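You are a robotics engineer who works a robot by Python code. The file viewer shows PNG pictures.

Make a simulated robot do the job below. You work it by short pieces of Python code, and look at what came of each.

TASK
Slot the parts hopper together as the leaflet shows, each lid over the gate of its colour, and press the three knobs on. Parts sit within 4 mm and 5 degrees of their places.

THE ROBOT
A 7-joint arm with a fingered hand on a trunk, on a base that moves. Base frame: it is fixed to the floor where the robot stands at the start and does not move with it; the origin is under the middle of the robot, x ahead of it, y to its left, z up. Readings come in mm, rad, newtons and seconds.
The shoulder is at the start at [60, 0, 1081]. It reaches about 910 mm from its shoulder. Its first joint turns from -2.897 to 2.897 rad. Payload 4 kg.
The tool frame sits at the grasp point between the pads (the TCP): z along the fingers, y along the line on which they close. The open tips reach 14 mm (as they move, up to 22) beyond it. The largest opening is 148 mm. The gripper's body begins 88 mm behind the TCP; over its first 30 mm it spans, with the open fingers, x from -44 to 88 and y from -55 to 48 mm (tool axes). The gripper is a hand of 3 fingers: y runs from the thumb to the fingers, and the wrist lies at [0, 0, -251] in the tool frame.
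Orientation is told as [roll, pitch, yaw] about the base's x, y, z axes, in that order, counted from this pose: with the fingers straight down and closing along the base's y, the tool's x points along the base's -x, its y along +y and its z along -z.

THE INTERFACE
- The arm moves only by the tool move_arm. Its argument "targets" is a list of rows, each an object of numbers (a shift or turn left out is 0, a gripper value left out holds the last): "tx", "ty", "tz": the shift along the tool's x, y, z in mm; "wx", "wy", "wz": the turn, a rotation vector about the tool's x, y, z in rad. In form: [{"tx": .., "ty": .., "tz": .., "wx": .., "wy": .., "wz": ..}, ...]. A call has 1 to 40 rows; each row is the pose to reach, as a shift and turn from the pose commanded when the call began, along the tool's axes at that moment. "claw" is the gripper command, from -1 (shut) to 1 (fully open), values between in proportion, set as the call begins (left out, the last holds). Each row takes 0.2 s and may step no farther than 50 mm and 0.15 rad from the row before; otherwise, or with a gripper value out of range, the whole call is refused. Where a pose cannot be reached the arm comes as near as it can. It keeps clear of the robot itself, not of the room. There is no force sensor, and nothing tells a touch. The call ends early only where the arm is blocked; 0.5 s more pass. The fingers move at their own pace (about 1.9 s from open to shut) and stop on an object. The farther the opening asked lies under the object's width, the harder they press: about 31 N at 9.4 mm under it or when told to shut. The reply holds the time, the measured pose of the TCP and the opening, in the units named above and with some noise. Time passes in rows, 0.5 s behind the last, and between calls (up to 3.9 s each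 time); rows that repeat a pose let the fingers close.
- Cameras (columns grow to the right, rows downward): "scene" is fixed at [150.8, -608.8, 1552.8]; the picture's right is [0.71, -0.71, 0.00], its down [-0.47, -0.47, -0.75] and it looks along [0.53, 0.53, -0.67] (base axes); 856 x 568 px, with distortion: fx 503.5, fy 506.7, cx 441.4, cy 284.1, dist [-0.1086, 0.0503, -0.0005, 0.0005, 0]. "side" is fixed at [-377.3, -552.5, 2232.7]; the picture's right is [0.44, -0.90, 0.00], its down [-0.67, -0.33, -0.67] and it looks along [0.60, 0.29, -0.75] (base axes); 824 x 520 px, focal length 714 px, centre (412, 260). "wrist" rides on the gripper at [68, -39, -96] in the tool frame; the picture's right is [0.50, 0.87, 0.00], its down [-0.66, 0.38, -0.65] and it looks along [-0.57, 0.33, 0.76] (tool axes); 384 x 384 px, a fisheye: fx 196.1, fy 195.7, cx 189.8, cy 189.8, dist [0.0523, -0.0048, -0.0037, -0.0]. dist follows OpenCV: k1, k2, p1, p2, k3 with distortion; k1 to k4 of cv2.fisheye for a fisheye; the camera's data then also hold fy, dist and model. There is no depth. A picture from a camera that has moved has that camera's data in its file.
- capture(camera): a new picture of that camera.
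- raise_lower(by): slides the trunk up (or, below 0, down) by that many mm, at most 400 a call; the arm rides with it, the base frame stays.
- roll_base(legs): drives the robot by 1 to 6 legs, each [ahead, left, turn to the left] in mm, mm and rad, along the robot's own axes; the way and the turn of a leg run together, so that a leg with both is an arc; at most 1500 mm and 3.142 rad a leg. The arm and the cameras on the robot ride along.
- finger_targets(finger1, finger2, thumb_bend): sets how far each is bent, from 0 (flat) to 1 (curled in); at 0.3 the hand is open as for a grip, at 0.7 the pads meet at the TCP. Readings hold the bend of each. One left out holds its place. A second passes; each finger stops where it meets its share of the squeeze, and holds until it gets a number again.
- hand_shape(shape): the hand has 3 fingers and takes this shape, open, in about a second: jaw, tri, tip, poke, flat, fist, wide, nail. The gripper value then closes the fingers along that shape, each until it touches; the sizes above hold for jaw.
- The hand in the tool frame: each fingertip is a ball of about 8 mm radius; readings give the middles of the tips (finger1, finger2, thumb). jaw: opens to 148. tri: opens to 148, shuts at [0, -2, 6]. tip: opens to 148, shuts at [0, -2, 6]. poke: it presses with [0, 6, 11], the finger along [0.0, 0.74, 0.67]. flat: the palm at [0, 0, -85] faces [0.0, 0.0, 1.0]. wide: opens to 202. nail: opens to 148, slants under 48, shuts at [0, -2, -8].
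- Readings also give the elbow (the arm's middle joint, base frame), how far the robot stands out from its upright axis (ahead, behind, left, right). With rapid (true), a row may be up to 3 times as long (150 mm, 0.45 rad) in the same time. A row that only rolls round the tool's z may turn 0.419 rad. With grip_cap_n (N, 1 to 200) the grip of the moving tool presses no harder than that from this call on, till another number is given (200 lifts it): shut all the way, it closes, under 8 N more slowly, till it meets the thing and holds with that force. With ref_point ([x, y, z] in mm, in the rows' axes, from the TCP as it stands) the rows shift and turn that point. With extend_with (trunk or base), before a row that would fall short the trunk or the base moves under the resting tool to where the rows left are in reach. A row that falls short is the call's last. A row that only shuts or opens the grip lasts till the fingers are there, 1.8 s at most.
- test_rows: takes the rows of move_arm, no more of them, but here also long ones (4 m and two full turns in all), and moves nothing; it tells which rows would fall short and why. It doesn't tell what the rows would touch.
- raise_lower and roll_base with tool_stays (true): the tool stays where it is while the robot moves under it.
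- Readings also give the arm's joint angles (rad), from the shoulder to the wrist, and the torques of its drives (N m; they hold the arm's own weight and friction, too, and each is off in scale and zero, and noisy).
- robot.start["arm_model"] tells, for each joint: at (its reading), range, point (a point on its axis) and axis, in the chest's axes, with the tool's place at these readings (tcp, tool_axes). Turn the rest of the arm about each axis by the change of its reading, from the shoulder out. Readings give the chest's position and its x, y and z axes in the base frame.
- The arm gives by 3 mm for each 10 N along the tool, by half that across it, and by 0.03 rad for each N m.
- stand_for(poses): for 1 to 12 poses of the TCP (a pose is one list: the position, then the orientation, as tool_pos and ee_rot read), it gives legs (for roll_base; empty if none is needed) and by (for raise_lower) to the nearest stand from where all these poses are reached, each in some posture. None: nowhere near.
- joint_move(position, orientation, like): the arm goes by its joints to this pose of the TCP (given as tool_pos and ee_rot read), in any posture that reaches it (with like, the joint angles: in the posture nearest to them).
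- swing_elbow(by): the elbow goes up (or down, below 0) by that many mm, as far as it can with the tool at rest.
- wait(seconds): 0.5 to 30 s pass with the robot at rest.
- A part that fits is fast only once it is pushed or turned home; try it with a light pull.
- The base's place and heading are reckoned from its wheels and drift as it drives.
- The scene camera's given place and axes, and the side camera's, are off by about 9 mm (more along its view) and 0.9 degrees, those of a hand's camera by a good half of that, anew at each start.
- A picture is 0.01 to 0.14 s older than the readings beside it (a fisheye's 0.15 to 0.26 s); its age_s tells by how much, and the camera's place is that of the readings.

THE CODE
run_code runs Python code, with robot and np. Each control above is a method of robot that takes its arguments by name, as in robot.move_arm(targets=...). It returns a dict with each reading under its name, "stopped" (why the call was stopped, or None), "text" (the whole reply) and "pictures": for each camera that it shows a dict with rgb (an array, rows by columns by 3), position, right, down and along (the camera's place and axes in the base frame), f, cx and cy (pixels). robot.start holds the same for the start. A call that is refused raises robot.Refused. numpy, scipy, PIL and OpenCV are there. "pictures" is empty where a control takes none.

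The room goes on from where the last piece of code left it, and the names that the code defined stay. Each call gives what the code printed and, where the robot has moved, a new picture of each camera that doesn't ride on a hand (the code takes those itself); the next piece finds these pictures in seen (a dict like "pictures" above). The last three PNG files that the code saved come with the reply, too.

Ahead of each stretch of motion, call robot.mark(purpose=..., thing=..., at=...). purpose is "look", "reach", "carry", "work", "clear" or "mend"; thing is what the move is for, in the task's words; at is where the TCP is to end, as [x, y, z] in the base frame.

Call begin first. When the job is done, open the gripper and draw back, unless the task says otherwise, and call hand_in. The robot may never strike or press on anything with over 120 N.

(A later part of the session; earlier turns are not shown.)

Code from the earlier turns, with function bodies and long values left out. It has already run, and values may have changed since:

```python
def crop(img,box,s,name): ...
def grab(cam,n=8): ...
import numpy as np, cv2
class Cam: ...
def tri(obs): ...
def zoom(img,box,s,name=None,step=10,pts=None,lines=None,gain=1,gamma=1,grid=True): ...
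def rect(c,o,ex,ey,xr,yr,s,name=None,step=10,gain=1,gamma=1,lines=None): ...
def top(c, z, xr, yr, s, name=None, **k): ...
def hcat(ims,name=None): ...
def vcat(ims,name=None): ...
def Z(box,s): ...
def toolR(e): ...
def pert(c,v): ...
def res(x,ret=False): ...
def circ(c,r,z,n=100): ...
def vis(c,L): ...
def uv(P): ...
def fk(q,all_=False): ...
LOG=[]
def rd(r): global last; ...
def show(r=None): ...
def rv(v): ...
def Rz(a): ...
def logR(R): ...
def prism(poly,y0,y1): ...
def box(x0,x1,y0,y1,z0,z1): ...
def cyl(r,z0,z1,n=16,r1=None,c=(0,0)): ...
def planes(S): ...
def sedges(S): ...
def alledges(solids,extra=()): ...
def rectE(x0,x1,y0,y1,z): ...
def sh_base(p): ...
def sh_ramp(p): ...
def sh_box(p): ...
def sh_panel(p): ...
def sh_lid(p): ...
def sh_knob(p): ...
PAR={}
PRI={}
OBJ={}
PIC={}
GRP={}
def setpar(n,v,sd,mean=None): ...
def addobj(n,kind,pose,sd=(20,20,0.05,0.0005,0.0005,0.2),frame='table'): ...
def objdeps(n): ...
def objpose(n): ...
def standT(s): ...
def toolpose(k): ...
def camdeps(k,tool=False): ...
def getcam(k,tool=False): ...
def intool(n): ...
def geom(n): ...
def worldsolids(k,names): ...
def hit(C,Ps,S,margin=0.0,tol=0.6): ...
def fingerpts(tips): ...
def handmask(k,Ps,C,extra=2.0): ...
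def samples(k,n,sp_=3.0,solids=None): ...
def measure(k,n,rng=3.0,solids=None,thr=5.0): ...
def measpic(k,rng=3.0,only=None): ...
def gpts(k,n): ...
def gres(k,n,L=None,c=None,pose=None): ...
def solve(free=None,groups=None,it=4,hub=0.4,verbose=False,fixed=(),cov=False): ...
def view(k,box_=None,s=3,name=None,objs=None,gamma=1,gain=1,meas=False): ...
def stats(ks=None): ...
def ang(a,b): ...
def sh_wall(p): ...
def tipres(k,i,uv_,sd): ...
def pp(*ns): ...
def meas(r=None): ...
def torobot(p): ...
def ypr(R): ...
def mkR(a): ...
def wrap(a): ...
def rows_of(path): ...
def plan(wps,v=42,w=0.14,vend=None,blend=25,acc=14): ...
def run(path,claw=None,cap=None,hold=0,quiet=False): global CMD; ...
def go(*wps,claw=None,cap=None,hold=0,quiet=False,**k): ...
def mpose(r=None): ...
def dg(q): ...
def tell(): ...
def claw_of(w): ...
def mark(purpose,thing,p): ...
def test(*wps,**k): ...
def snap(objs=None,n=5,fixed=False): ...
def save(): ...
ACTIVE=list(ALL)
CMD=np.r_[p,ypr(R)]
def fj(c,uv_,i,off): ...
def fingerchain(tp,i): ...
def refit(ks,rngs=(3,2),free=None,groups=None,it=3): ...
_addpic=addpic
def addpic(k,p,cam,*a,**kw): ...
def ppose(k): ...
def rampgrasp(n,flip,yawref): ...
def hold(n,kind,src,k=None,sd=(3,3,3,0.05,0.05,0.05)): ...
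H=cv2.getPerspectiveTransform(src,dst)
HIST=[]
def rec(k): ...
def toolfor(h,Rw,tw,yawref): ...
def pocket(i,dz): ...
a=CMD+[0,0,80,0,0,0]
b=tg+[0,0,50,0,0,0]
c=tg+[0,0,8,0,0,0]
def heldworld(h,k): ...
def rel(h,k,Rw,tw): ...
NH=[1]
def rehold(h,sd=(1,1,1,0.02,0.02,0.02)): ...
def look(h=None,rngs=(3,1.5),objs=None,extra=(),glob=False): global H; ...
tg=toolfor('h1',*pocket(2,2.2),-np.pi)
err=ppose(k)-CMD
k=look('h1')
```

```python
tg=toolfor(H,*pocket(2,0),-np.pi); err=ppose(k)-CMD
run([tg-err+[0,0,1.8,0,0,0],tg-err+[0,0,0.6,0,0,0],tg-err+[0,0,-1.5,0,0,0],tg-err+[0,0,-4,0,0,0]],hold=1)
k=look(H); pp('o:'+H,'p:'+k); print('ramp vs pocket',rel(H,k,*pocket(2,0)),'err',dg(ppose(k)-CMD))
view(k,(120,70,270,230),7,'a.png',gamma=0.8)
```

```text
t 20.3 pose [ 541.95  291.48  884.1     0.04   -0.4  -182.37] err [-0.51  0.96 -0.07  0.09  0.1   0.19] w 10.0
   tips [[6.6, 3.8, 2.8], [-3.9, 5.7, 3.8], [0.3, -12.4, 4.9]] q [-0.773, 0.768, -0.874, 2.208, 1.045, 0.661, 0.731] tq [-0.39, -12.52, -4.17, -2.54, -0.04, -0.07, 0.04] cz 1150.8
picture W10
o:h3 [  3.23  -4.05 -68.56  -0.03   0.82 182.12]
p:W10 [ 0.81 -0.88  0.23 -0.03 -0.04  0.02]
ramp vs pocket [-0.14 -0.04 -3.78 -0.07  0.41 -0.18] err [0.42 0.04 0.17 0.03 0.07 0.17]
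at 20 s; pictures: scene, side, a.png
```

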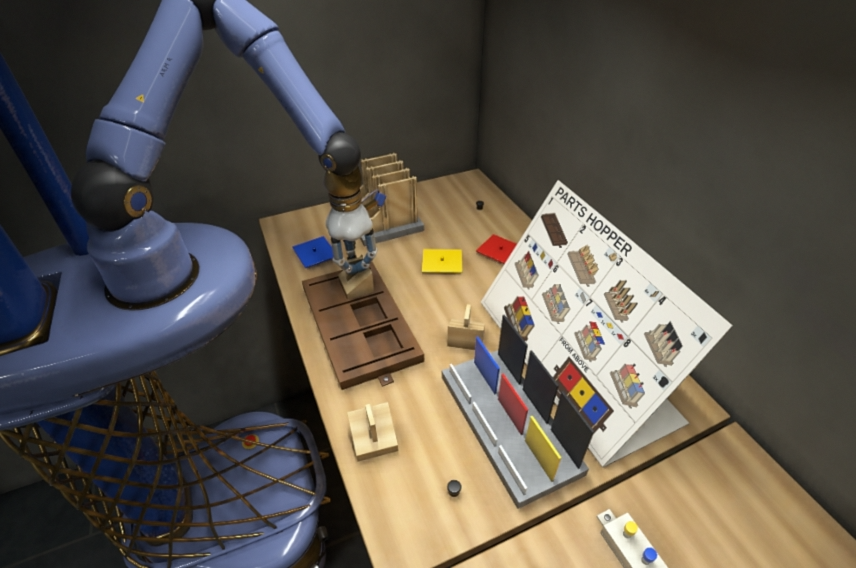

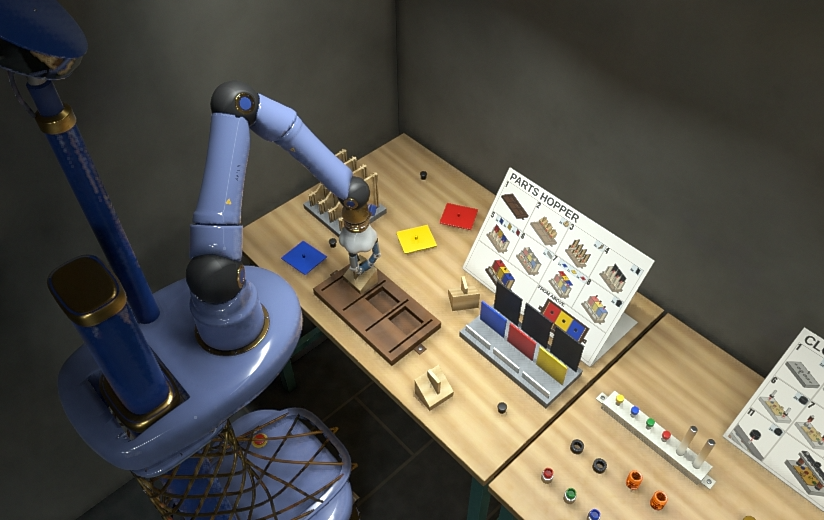

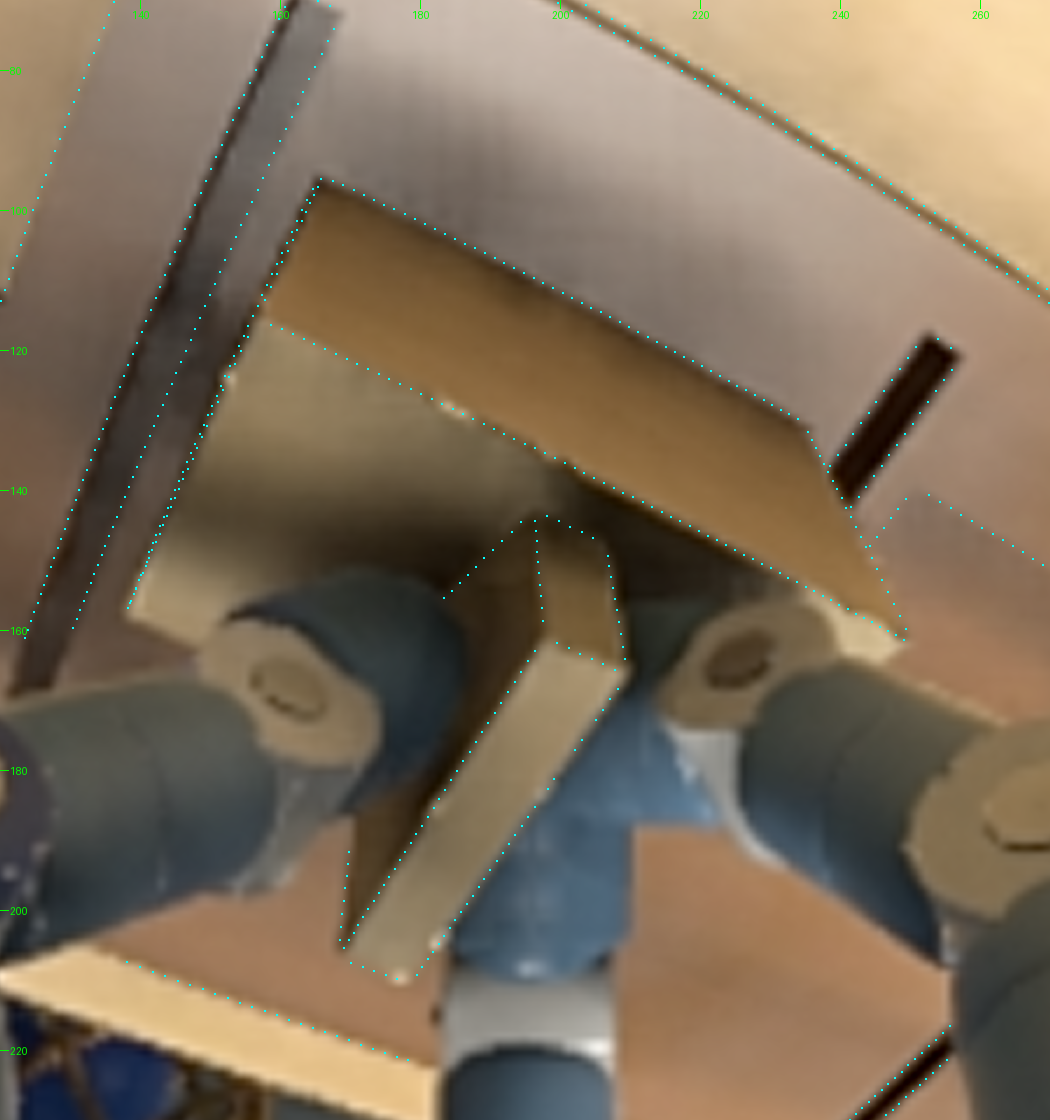

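```python
# pocket depth from the far inner wall in an earlier picture
R,t=objpose('base'); s=PAR['s:base']
rect(getcam('W8'),t+R@[0,-s[6]*0-s[9]/2,s[2]],R[:,0],R[:,2],(-20,60),(8,-30),10,'b.png',step=5,gamma=0.6)
mark('work','ramp',CMD-[0,0,16,0,0,0])
go(CMD-[0,0,16,0,0,0],v=5,vend=2,hold=1)
k=look(H); pp('o:'+H,'p:'+k); print('ramp vs pocket',rel(H,k,*pocket(2,0)),'err',dg(ppose(k)-CMD))
view(k,(120,70,270,230),7,'a.png',gamma=0.8)
```

```text
t 21.5 pose [ 542.31  291.4   870.8     0.04   -0.35 -182.37] err [-0.15  0.87  2.63  0.09  0.16  0.19] w 9.9
   tips [[6.6, 3.8, 2.8], [-3.9, 5.7, 3.8], [0.3, -12.4, 4.9]] q [-0.74, 0.792, -0.831, 2.204, 1.087, 0.635, 0.696] tq [0.71, -10.16, -3.03, -2.85, 0.18, -0.5, -0.03] cz 1151.0
picture W11
o:h4 [  3.1   -4.03 -68.48  -0.02   0.64 182.27]
p:W11 [ 0.41 -1.02 -0.25 -0.02 -0.03 -0.01]
ramp vs pocket [ -0.18  -0.19 -17.33  -0.03   0.21  -0.05] err [ 0.25 -0.12  2.55  0.06  0.06  0.15]
at 22 s; pictures: scene, side, b.png, a.png
```

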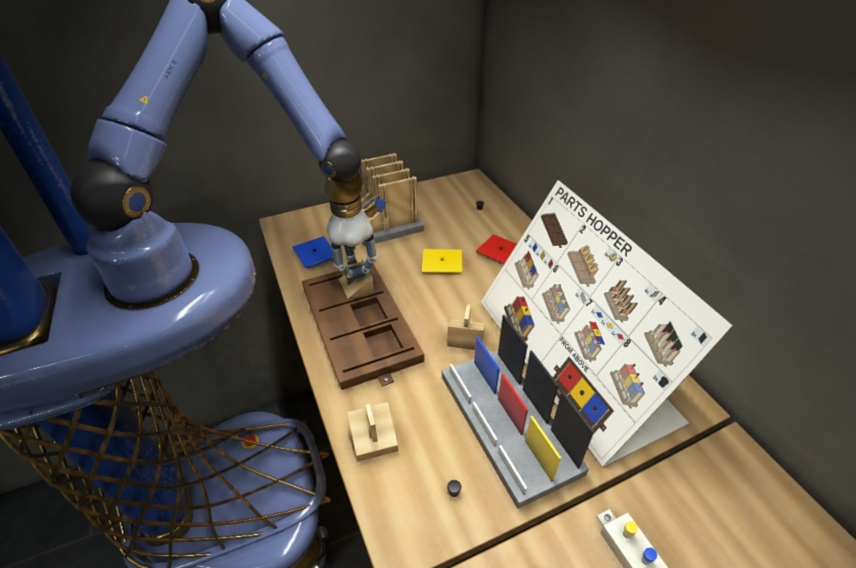

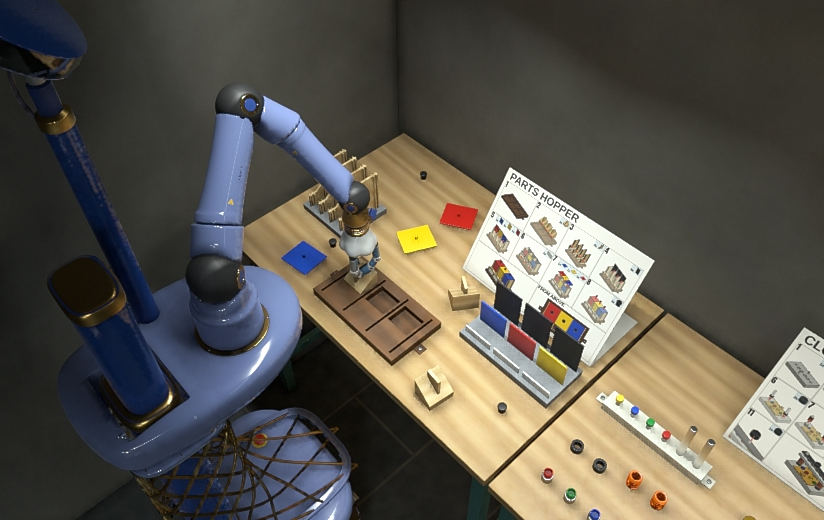

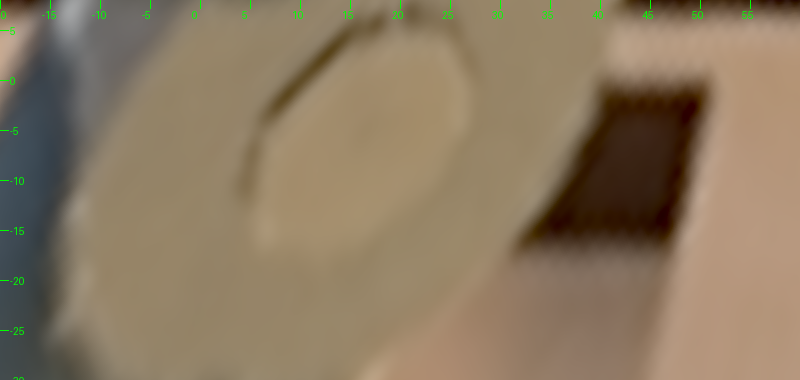

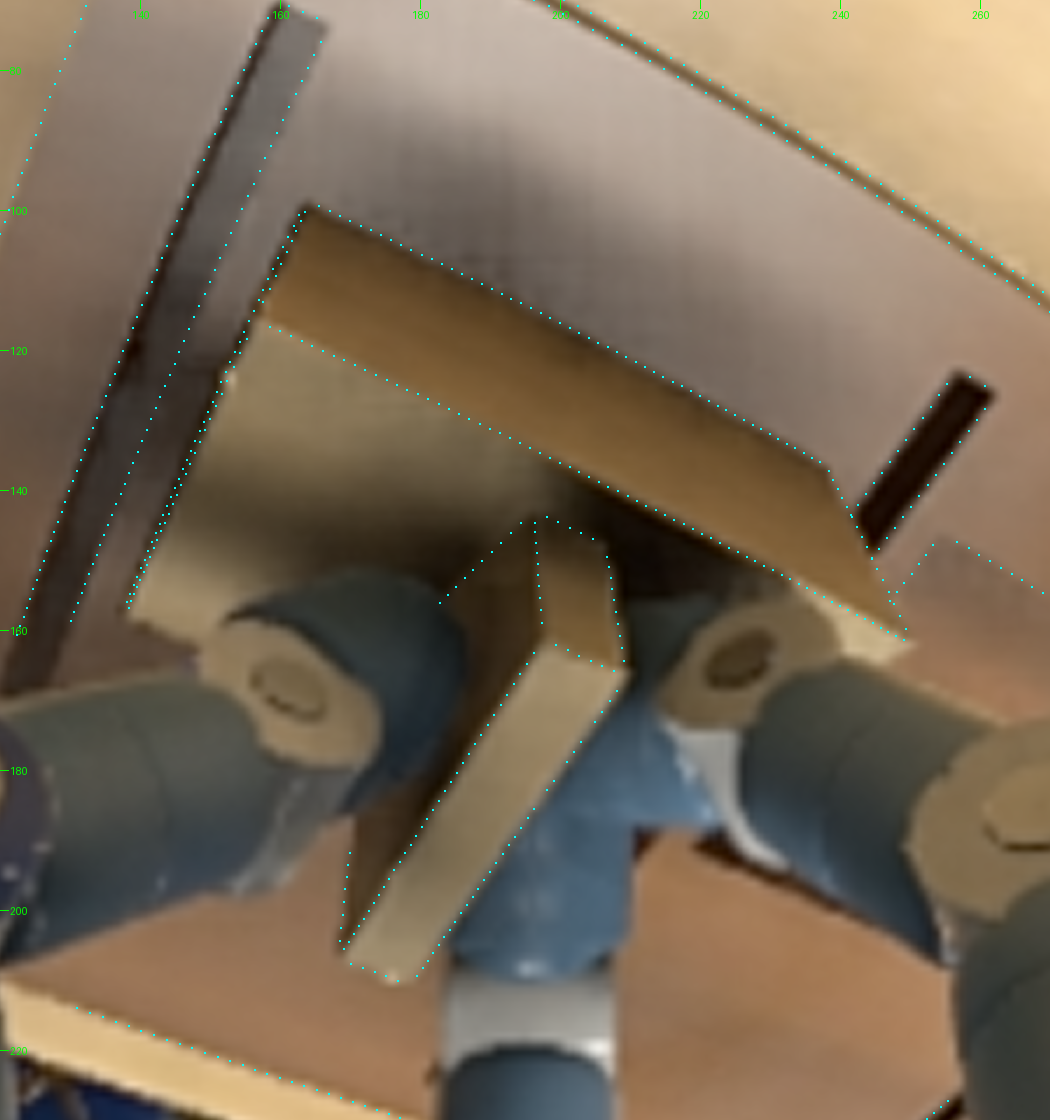

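```python
go(CMD+[0,0,4.8,0,0,0],v=3,hold=1)
k=look(H); pp('o:'+H,'p:'+k); print('ramp vs pocket',rel(H,k,*pocket(2,0)),'err',dg(ppose(k)-CMD))
```

```text
t 22.6 pose [ 541.65  291.16  871.4    -0.01   -0.23 -182.31] err [-0.81  0.63 -1.57  0.04  0.28  0.24] w 9.8
   tips [[6.6, 3.8, 2.8], [-3.9, 5.7, 3.8], [0.3, -12.4, 4.9]] q [-0.745, 0.789, -0.836, 2.206, 1.08, 0.637, 0.703] tq [-0.2, -12.71, -4.21, -2.51, -0.03, 0.04, 0.02] cz 1150.8
picture W12
o:h5 [  3.32  -4.12 -68.69   0.15   0.84 182.29]
p:W12 [ 1.15 -0.68  0.08 -0.01 -0.08 -0.02]
ramp vs pocket [ -0.3   -0.01 -16.69   0.11   0.52  -0.01] err [ 0.46  0.01 -1.41  0.03  0.17  0.17]
at 23 s; pictures: scene, side
```

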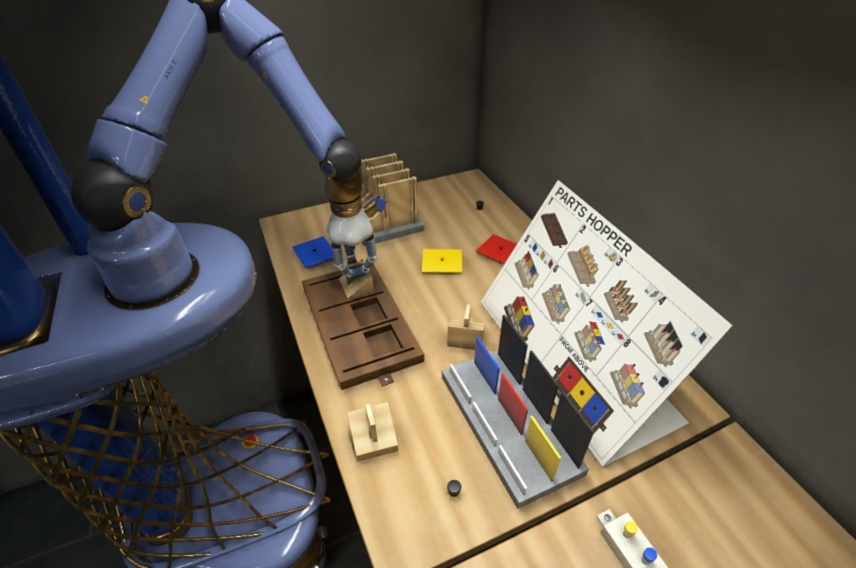

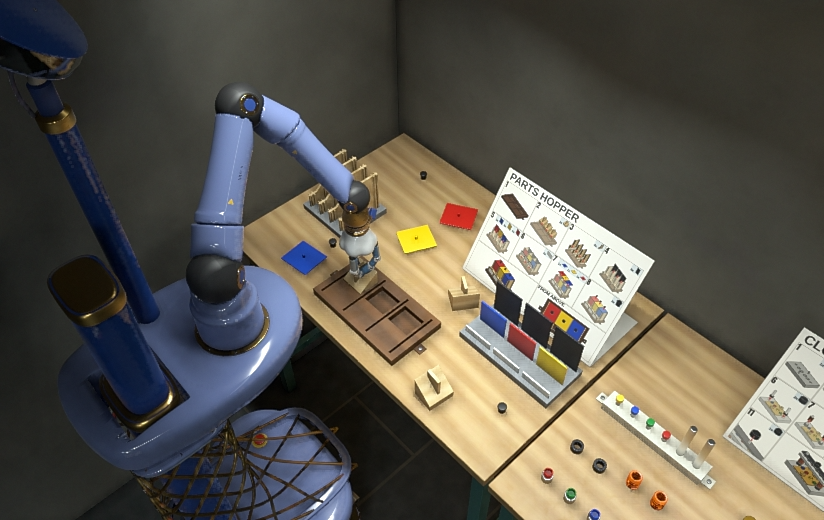

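```python
def release(w,*wps,**kw):
    path=[CMD.copy()]+list(plan(wps,**{k:v for k,v in kw.items() if k not in('hold',)}))
    return run(path,claw=claw_of(w),hold=kw.get('hold',1))
mark('work','ramp',CMD-[0,0,4.5,0,0,0])
run([CMD-[0,0,4.5,0,0,0]])
s=PAR['s:base']
seat=(0.4,0.4,0.7,0.005,0.005,0.008)
addobj('R2','ramp',[(s[7]+s[8])/2,s[6],s[2]-17.2,0,0,0],seat,'base'); ACTIVE.append('R2')
tg=rampgrasp('rampA',True,-np.pi/2); print(dg(tg))
mark('clear','ramp',CMD+[0,0,45,0,0,0])
up=CMD+[0,0,50,0,0,0]; over=tg+[0,0,55,0,0,0]
release(28,up,over,tg+[0,0,26,0,0,0],blend=(25,20),vend=8)
mark('reach','ramp',tg)
k=look(extra=['rampA','R2'],glob=True); stats([k]); pp('he','p:'+k,'o:rampA','o:R2')
tg=rampgrasp('rampA',True,-np.pi/2); print('target',dg(tg),'at',dg(ppose(k)),'err',dg(ppose(k)-CMD))
view(k,None,3,'a.png')
```

```text
t 23.0 pose [ 541.86  291.45  870.8     0.04   -0.4  -182.42] err [-0.6   0.92  2.33  0.09  0.1   0.13] w 9.9
   tips [[6.6, 3.8, 2.8], [-3.9, 5.7, 3.8], [0.3, -12.4, 4.9]] q [-0.74, 0.791, -0.829, 2.206, 1.087, 0.634, 0.696] tq [0.98, -10.17, -2.92, -1.07, -0.12, -0.34, 0.0] cz 1151.0
[460.47 -60.89 867.57   0.     0.   -97.25]
t 27.7 pose [460.28 -60.72 892.    -0.09   0.18 -97.16] err [-0.19  0.16 -1.57 -0.09  0.18  0.09] w 28.1
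   tips [[19.6, 10.8, 6.3], [-18.6, 11.2, 4.9], [0.0, -21.8, 5.5]] q [0.417, 0.752, -0.578, 1.899, 0.628, 0.681, -1.26] tq [0.12, -14.36, -2.93, -3.69, 0.0, -0.06, 0.0] cz 1150.7
picture W13
W13 base:214/214/0.09 rampA:143/146/0.20 rampC:14/15/0.08 rackP:116/117/0.08 back0:21/21/0.51 gateB:52/52/0.25 lip0:30/30/0.05 back1:17/40/0.50 gateR:5/5/0.11 lip1:6/6/0.13 gateY:10/10/0.08 lip2:28/28/0.14 k3:6/6/0.17
he [-0.55 -2.2  -1.49  0.25  0.32  0.03]
p:W13 [ 0.33  1.49  0.33 -0.05  0.01  0.03]
o:rampA [455.58 -62.64  -0.    -0.     0.    82.72]
o:R2 [22.42 85.71  5.99  0.    0.    0.  ]
target [459.7  -61.15 867.56   0.     0.   -97.28] at [460.75 -59.19 892.39  -0.06   0.21 -97.2 ] err [ 0.28  1.7  -1.18 -0.06  0.21  0.05]
at 28 s; pictures: scene, side, a.png
```

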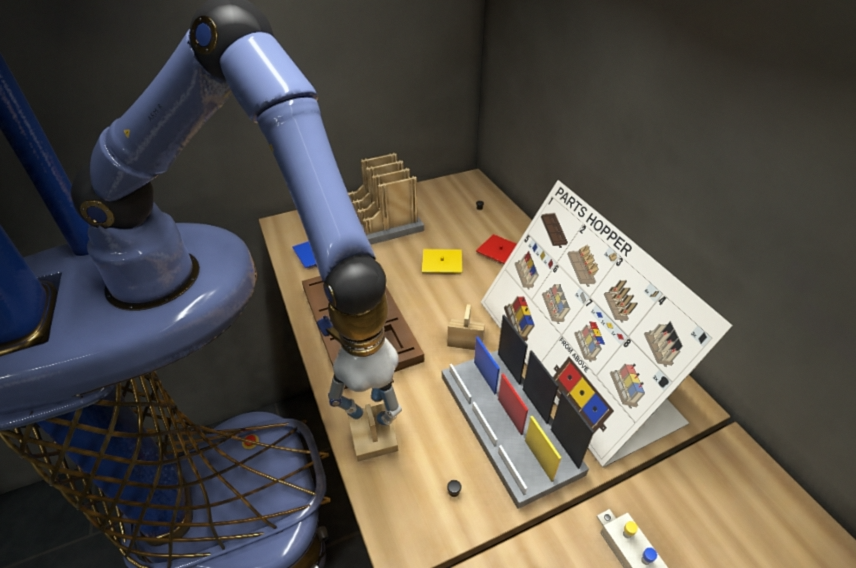

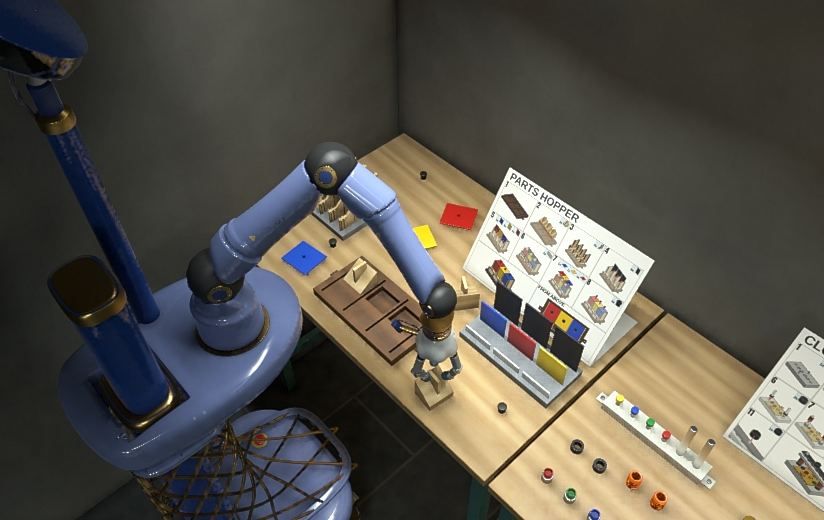

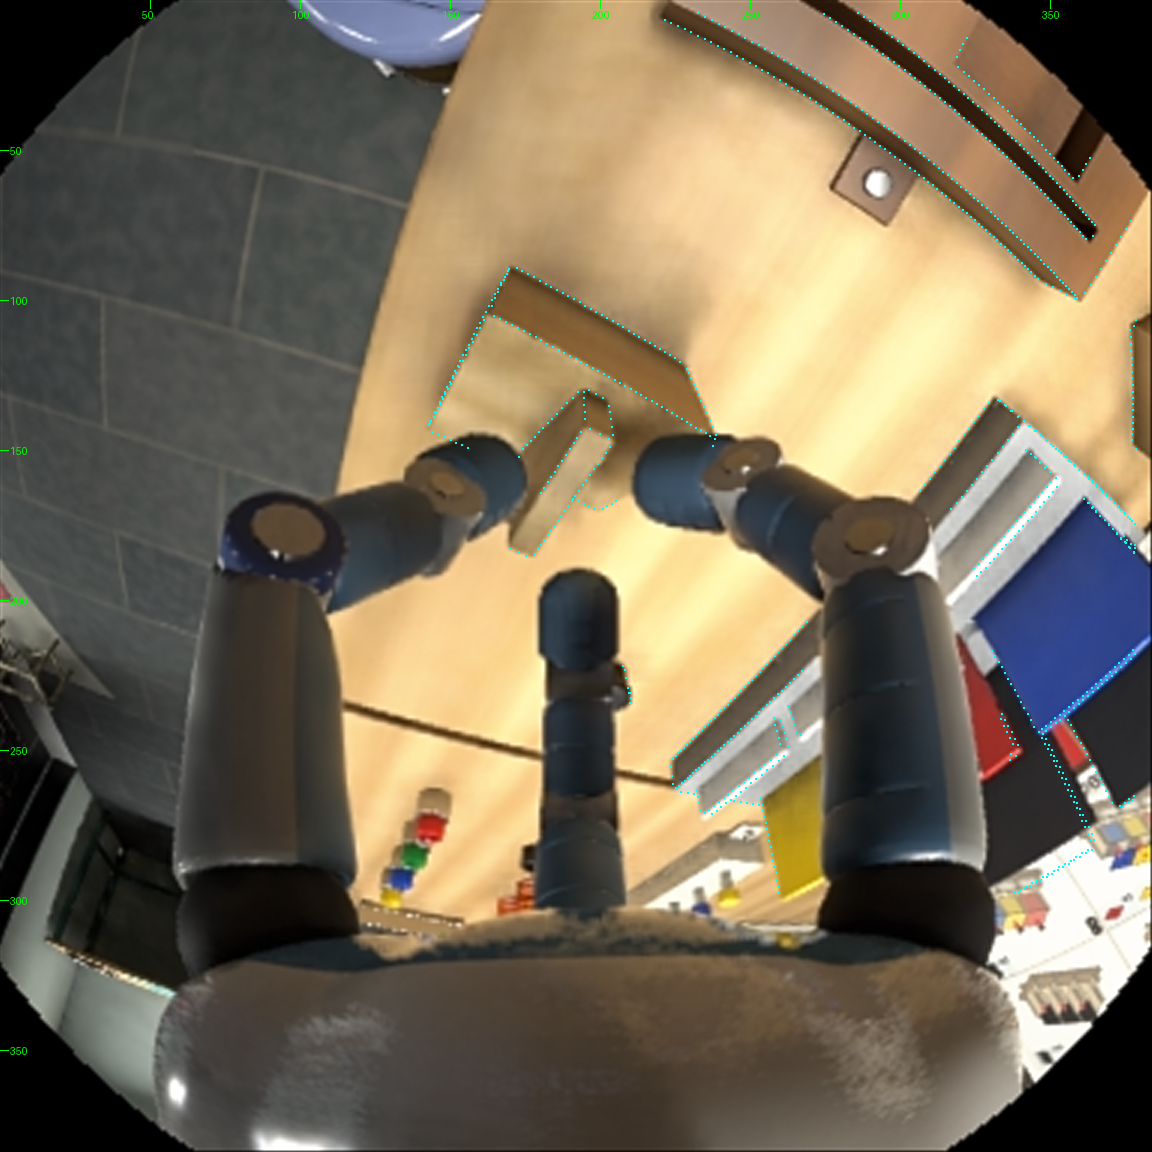

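```python
for kk in PIC:
    if 'p:'+kk in PRI: PRI['p:'+kk][1][:3]=0.9
def addpic(k,p,cam,*a,**kw):
    _addpic(k,p,cam,*a,**kw)
    if cam=='wrist': PRI['p:'+k][1][:3]=0.9
def holdat(kind,src,m,sd=(3,3,3,0.05,0.05,0.05)):
    global H
    NH[0]+=1; H='h%d'%NH[0]
    R,t=objpose(src); Rh=mkR(m[3:]); Rr=Rh.T@R; y=ypr(Rr)[2]; tl=logR(Rz(-y)@Rr)
    addobj(H,kind,np.r_[Rh.T@(t-m[:3]),tl[0],tl[1],y],sd,'tool'); ACTIVE.remove(src)
err=ppose(k)-CMD
go(tg-err,v=15)
run([CMD.copy()],claw=-1,cap=15)
holdat('ramp','rampA',tg); PAR['o:'+H][2]+=1
tg=toolfor(H,*pocket(0,0),-np.pi)
mark('carry','ramp',tg-[0,0,17,0,0,0])
go(CMD+[0,0,62,0,0,0],tg+[0,0,40,0,0,0],tg+[0,0,6,0,0,0],hold=1,blend=(25,18),vend=6)
H=rehold(H,(3,3,3,.05,.05,.05)); 
def look(h=None,rngs=(3,1.5),objs=None,extra=(),glob=False,sd=(1,1,1,0.02,0.02,0.02)):
    global H
    objs=list(objs or ACTIVE)
    if h: H=rehold(h,sd); objs=objs+[H]
    k=snap(objs); rec(k)
    free=['p:'+k]+(['o:'+H] if h else [])+['o:'+e for e in extra]
    gs=[(k,n) for n in objs]+[g for g in GRP if g[1] in extra]
    refit([k],rngs,free,gs)
    if glob: refit([k],(1.5,))
    return k
WIDE=(3,3,3,.05,.05,.05)
k=look(H,(5,3,1.5),extra=['R2'],glob=True,sd=WIDE); stats([k]); pp('he','o:'+H,'p:'+k,'o:R2'); print('ramp vs pocket',rel(H,k,*pocket(0,0)),'err',dg(ppose(k)-CMD))
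view(k,None,3,'a.png',gamma=0.8)
```

```text
t 28.6 pose [459.35 -63.64 868.2    0.19  -0.31 -97.39] err [-0.07 -0.79 -0.54  0.13 -0.1  -0.05] w 28.1
   tips [[19.6, 10.8, 6.3], [-18.6, 11.2, 4.9], [0.0, -21.8, 5.5]] q [0.447, 0.81, -0.557, 1.89, 0.707, 0.644, -1.333] tq [0.13, -14.97, -2.99, -3.23, -0.06, -0.1, -0.04] cz 1151.7
t 29.9 pose [459.44 -63.6  868.2    0.13  -0.31 -97.39] err [ 0.03 -0.75 -0.54  0.07 -0.09 -0.05] w 10.0
   tips [[7.0, 6.2, 4.1], [-6.7, 5.5, 4.3], [0.3, -12.2, 6.3]] q [0.447, 0.81, -0.555, 1.892, 0.707, 0.644, -1.333] tq [0.23, -14.54, -3.07, -3.65, -0.01, -0.01, 0.0] cz 1151.7
t 33.6 pose [ 541.32  120.31  895.      0.11    0.12 -179.79] err [-0.63  0.85 -1.1   0.11  0.08  0.3 ] w 8.8
   tips [[7.6, 4.2, 3.6], [-5.7, 4.5, 3.5], [-0.6, -13.5, 6.2]] q [-0.316, 0.805, -0.902, 2.077, 0.967, 0.759, 0.34] tq [0.16, -13.03, -4.42, -3.12, 0.0, -0.06, -0.05] cz 1149.5
picture W14
W14 base:499/501/0.10 rampC:89/89/0.12 rackP:124/124/0.22 gateB:20/20/0.23 lip0:37/37/0.19 lip1:20/20/0.17 k3:34/34/0.18 R2:58/58/0.08 h8:143/144/0.21
he [-0.79 -2.2  -1.43  0.25  0.32 -0.03]
o:h8 [   1.88   -2.22  -71.64   -2.28    0.64 -178.45]
p:W14 [ 0.55  0.4   0.78  0.03 -0.01  0.03]
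o:R2 [22.28 85.63  6.32  0.09  0.12 -0.02]
ramp vs pocket [ 0.13 -0.3   4.88 -2.17  0.7   1.79] err [ 0.03  1.22 -0.29  0.12  0.06  0.29]
at 34 s; pictures: scene, side, a.png
```

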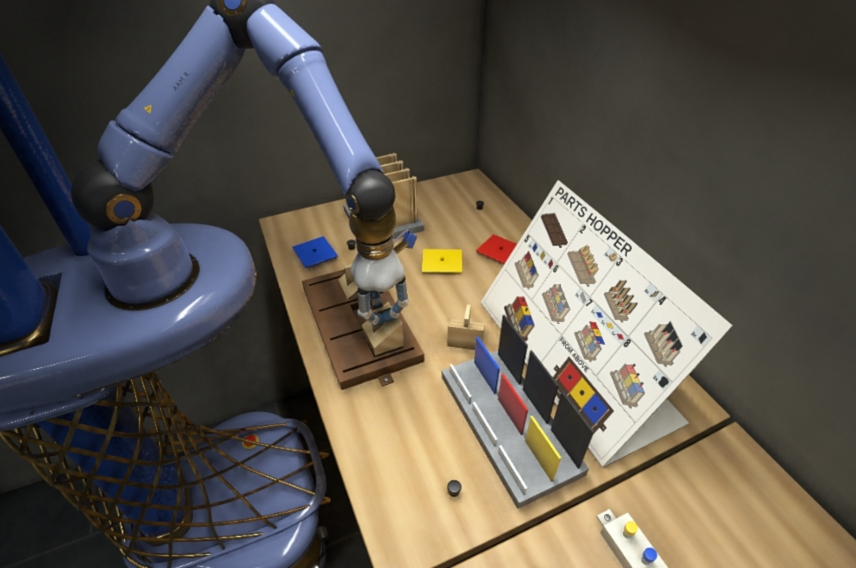

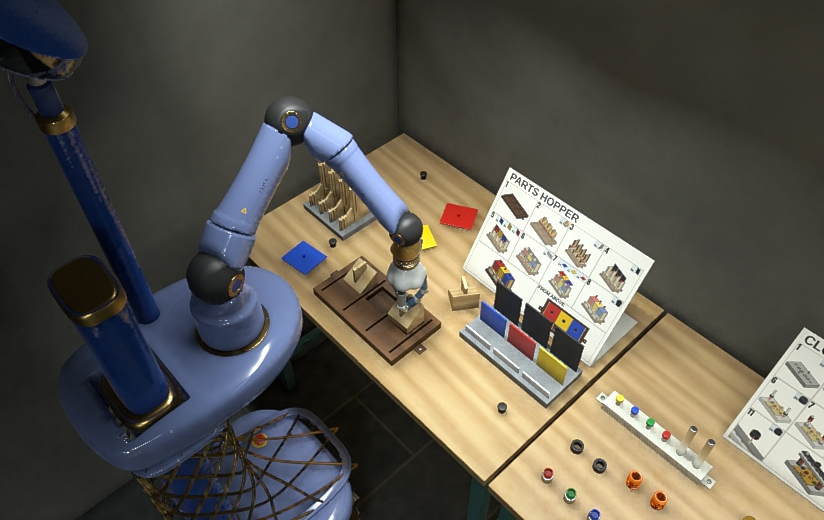

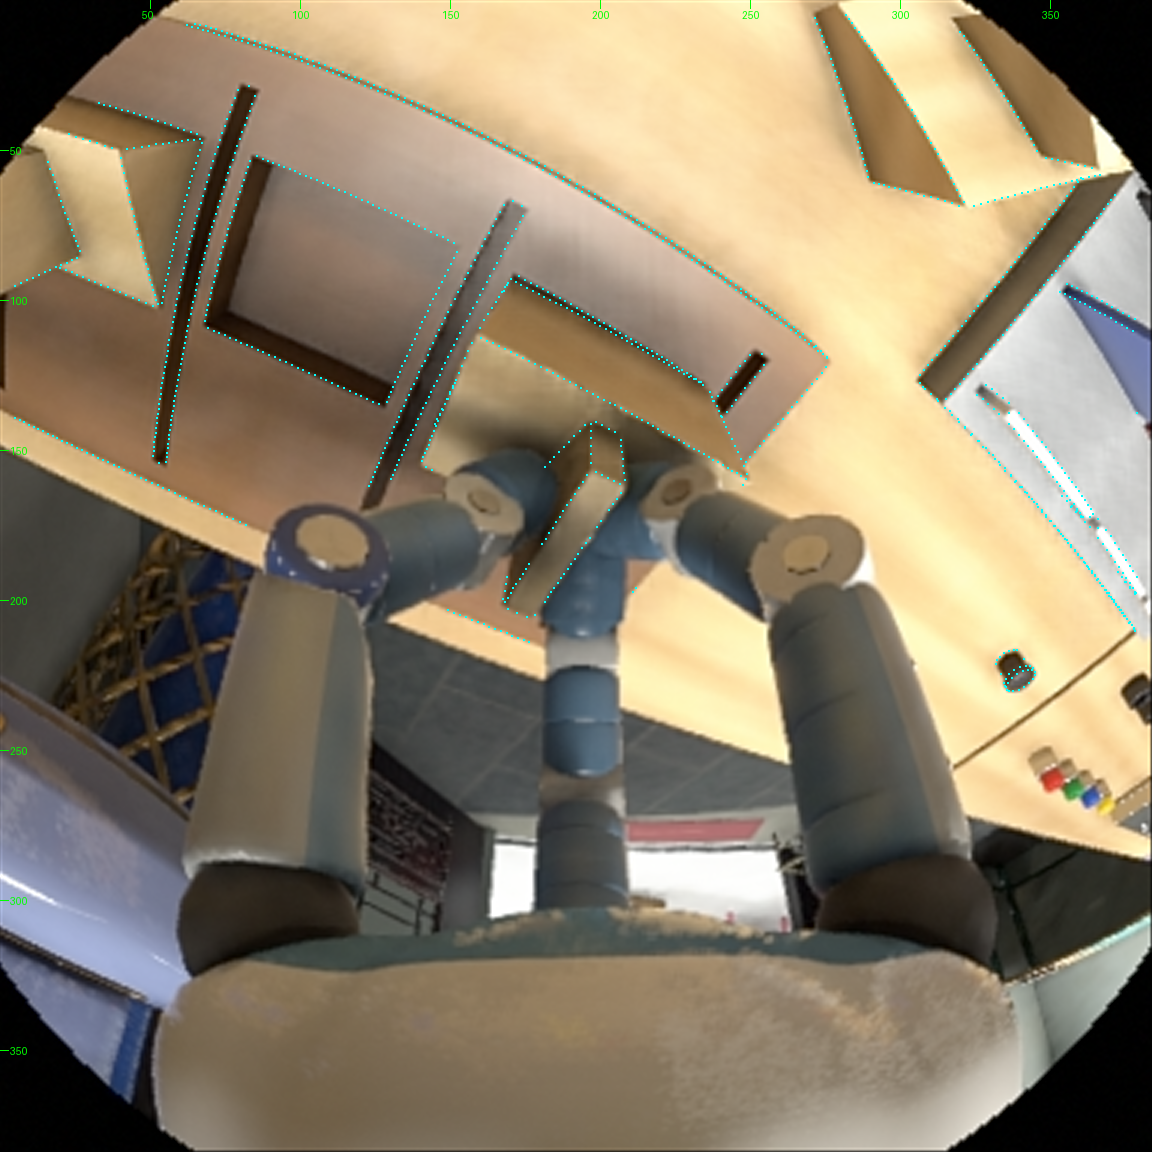

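```python
def align(target,dz,yawref,v=4,w=0.03,rngs=(3,1.5)):
    global k
    R,t=target; tg=toolfor(H,R,t+[0,0,dz],yawref); err=ppose(k)-CMD
    go(tg-err,v=v,w=w,hold=1,quiet=True)
    k=look(H,rngs); e=rel(H,k,R,t); print('part vs place',e,'err',dg(ppose(k)-CMD),'in hand',dg(PAR['o:'+H])); return e
def enter(target,yawref,zs=(1.2,0.3,-1.5,-4),bias=(0,0),rngs=(3,1.5)):
    global k
    R,t=target; tg=toolfor(H,R,t+[bias[0],bias[1],0],yawref)-(ppose(k)-CMD)
    run([tg+[0,0,z,0,0,0] for z in zs],hold=1,quiet=True)
    k=look(H,rngs); e=rel(H,k,R,t); print('part vs place',e,'err',dg(ppose(k)-CMD),'in hand',dg(PAR['o:'+H]),'tq',last['joint torques']); return e
T=pocket(0,0)
e=align(T,2.0,-np.pi)
if np.abs(e[:2]).max()<1.2 and np.abs(e[3:]).max()<0.7: e=enter(T,-np.pi)
view(k,(120,70,270,230),7,'a.png',gamma=0.8)
```

```text
picture W15
part vs place [ 0.7  -0.27  1.69  0.16 -0.6   0.05] err [-0.04  0.87 -0.52 -0.13 -0.22  0.41] in hand [   1.46   -2.63  -71.71   -1.87    0.32 -178.52]
picture W16
part vs place [-0.58 -0.29 -3.45  0.63  0.28  0.17] err [-0.32 -0.13 -0.1   0.01 -0.11  0.14] in hand [   1.65   -3.17  -71.62   -1.37    0.49 -178.08] tq [0.28, -12.64, -4.5, -2.95, 0.04, -0.2, 0.0]
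at 36 s; pictures: scene, side, a.png
```

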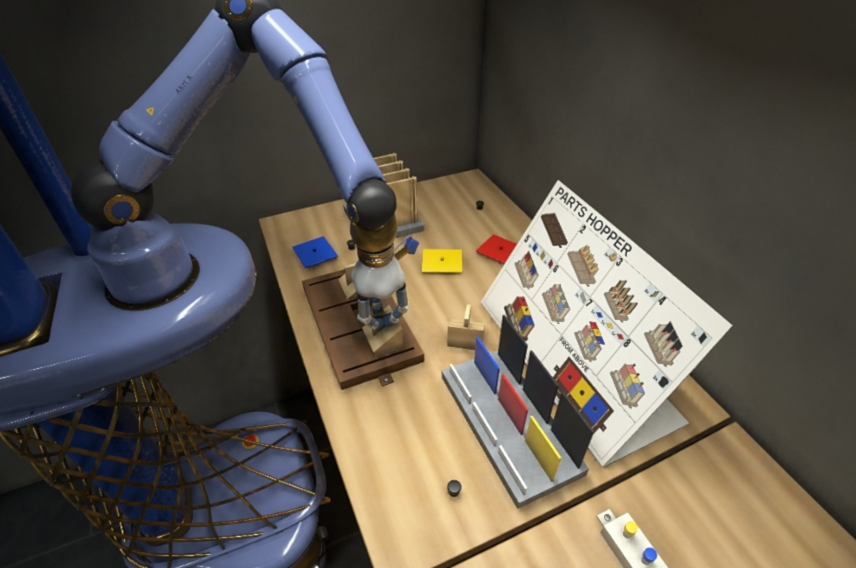

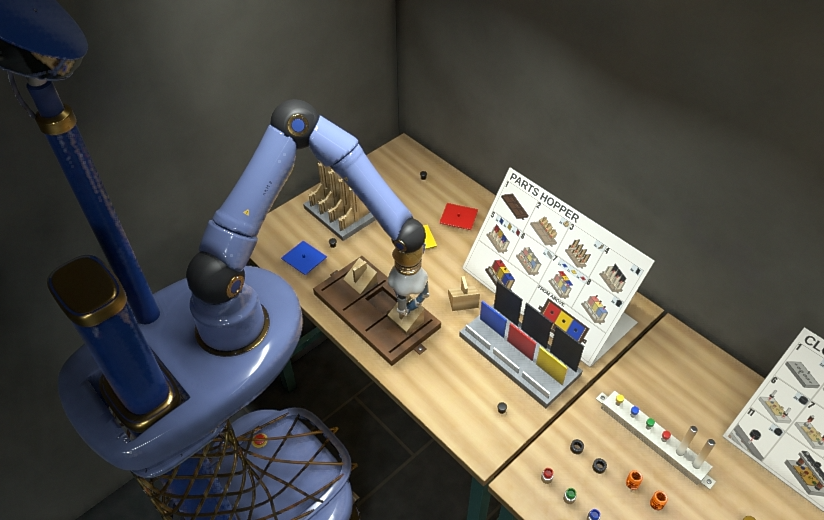

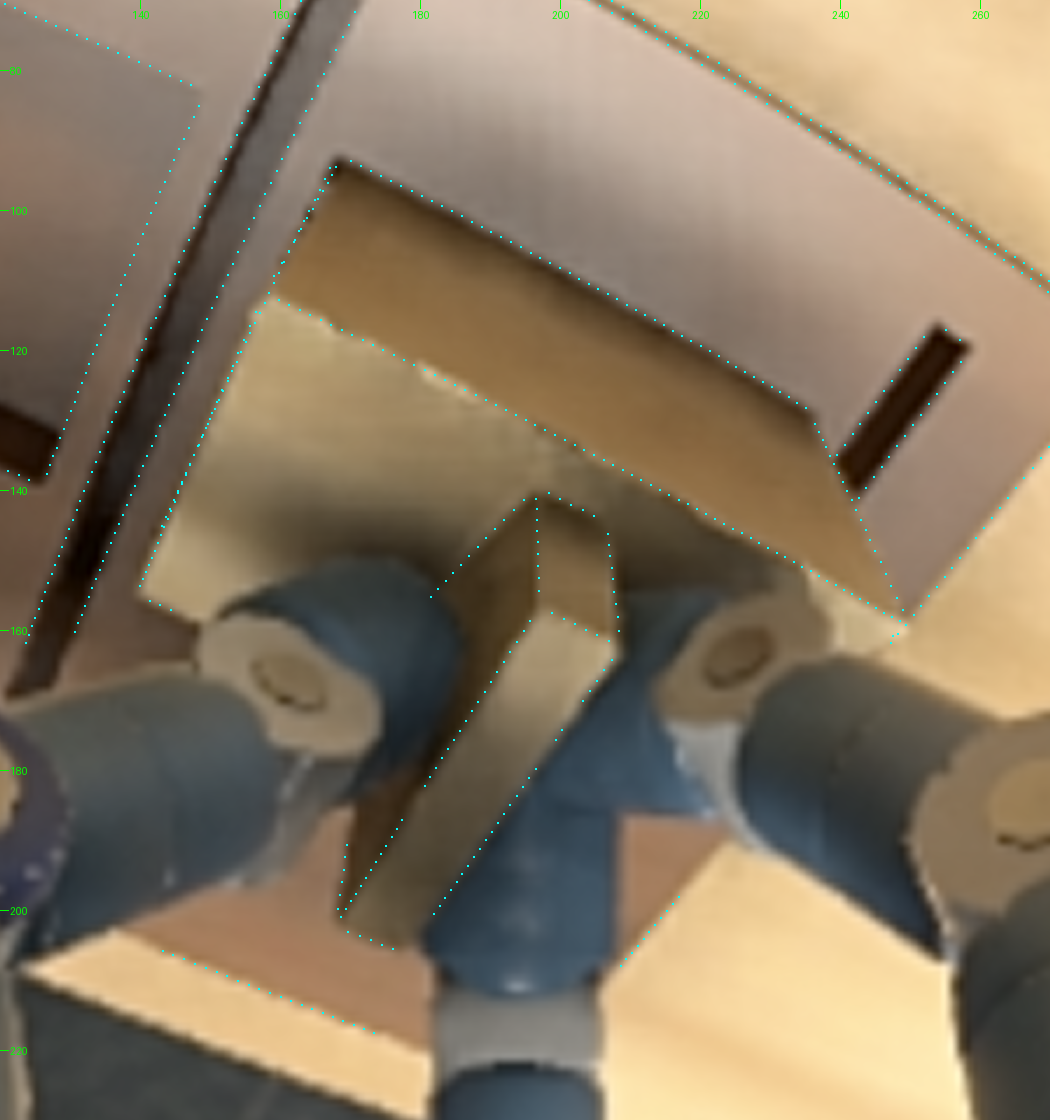

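```python
def push(target,depth,yawref,over=2.8,v=6,thing='ramp'):
    global k
    R,t=target; tg=toolfor(H,R,t+[0,0,-depth-over],yawref); c=CMD.copy(); c[2]=tg[2]-(ppose(k)-CMD)[2]*0
    mark('work',thing,c+[0,0,over,0,0,0]); go(c,v=v,vend=2,hold=1,quiet=True)
    k=look(H); e=rel(H,k,R,t); print('part vs place',e,'err',dg(ppose(k)-CMD),'in hand',dg(PAR['o:'+H]),'tq',last['joint torques']); return e
e=push(T,17,-np.pi)
if e[2]<-16:
    addobj('R0','ramp',[(s[7]+s[8])/2,-s[6],s[2]-17,0,0,0],seat,'base'); ACTIVE.append('R0')
    tg=rampgrasp('rampC',False,-2.2); print(dg(tg))
    mark('clear','ramp',CMD+[0,0,45,0,0,0])
    release(28,CMD+[0,0,50,0,0,0],tg+[0,0,55,0,0,0],tg+[0,0,26,0,0,0],blend=(25,20),vend=8)
    mark('reach','ramp',tg)
    k=look(extra=['rampC','R0'],glob=True); stats([k]); pp('he','p:'+k,'o:rampC','o:R0')
    tg=rampgrasp('rampC',False,-2.2); print('target',dg(tg),'at',dg(ppose(k)),'err',dg(ppose(k)-CMD))
view(k,None,3,'a.png')
```

```text
picture W17
part vs place [ -0.41  -0.33 -17.41   0.22   0.19   0.17] err [-0.28  0.11  1.76  0.01 -0.15  0.19] in hand [   1.56   -2.91  -71.04   -1.79    0.44 -178.13] tq [0.06, -11.22, -3.7, -1.78, -0.07, -0.45, 0.06]
[ 701.67   78.04  867.57    0.      0.   -124.07]
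t 40.3 pose [ 702.06   79.39  893.3    -0.02    0.08 -124.03] err [ 0.39  1.34 -0.27 -0.02  0.08  0.04] w 29.0
   tips [[19.6, 10.9, 6.0], [-18.4, 11.3, 5.6], [0.1, -22.2, 5.5]] q [-0.035, 1.04, -0.677, 1.346, 0.698, 0.998, -0.195] tq [-0.35, -18.28, -4.11, -4.16, 0.05, -0.09, -0.05] cz 1150.5
picture W18
W18 base:249/249/0.09 rampC:167/168/0.23 rackP:63/65/0.15 back0:81/84/0.19 gateB:41/41/0.17 lip0:34/34/0.24 back1:25/30/0.26 lip1:21/21/0.23 lip2:13/13/0.19 k3:16/16/0.27 R0:86/86/0.10
he [-0.6  -2.32 -1.41  0.22  0.31 -0.04]
p:W18 [-0.13  0.27  0.96  0.02  0.06  0.07]
o:rampC [ 699.42   81.76   -0.01    0.      0.01 -124.14]
o:R0 [ 22.56 -86.29   6.42  -0.04   0.24   0.01]
target [ 701.52   77.91  867.45    0.      0.   -124.14] at [ 701.95   79.65  894.32    0.06    0.14 -124.02] err [0.27 1.61 0.75 0.06 0.14 0.05]
at 40 s; pictures: scene, side, a.png
```

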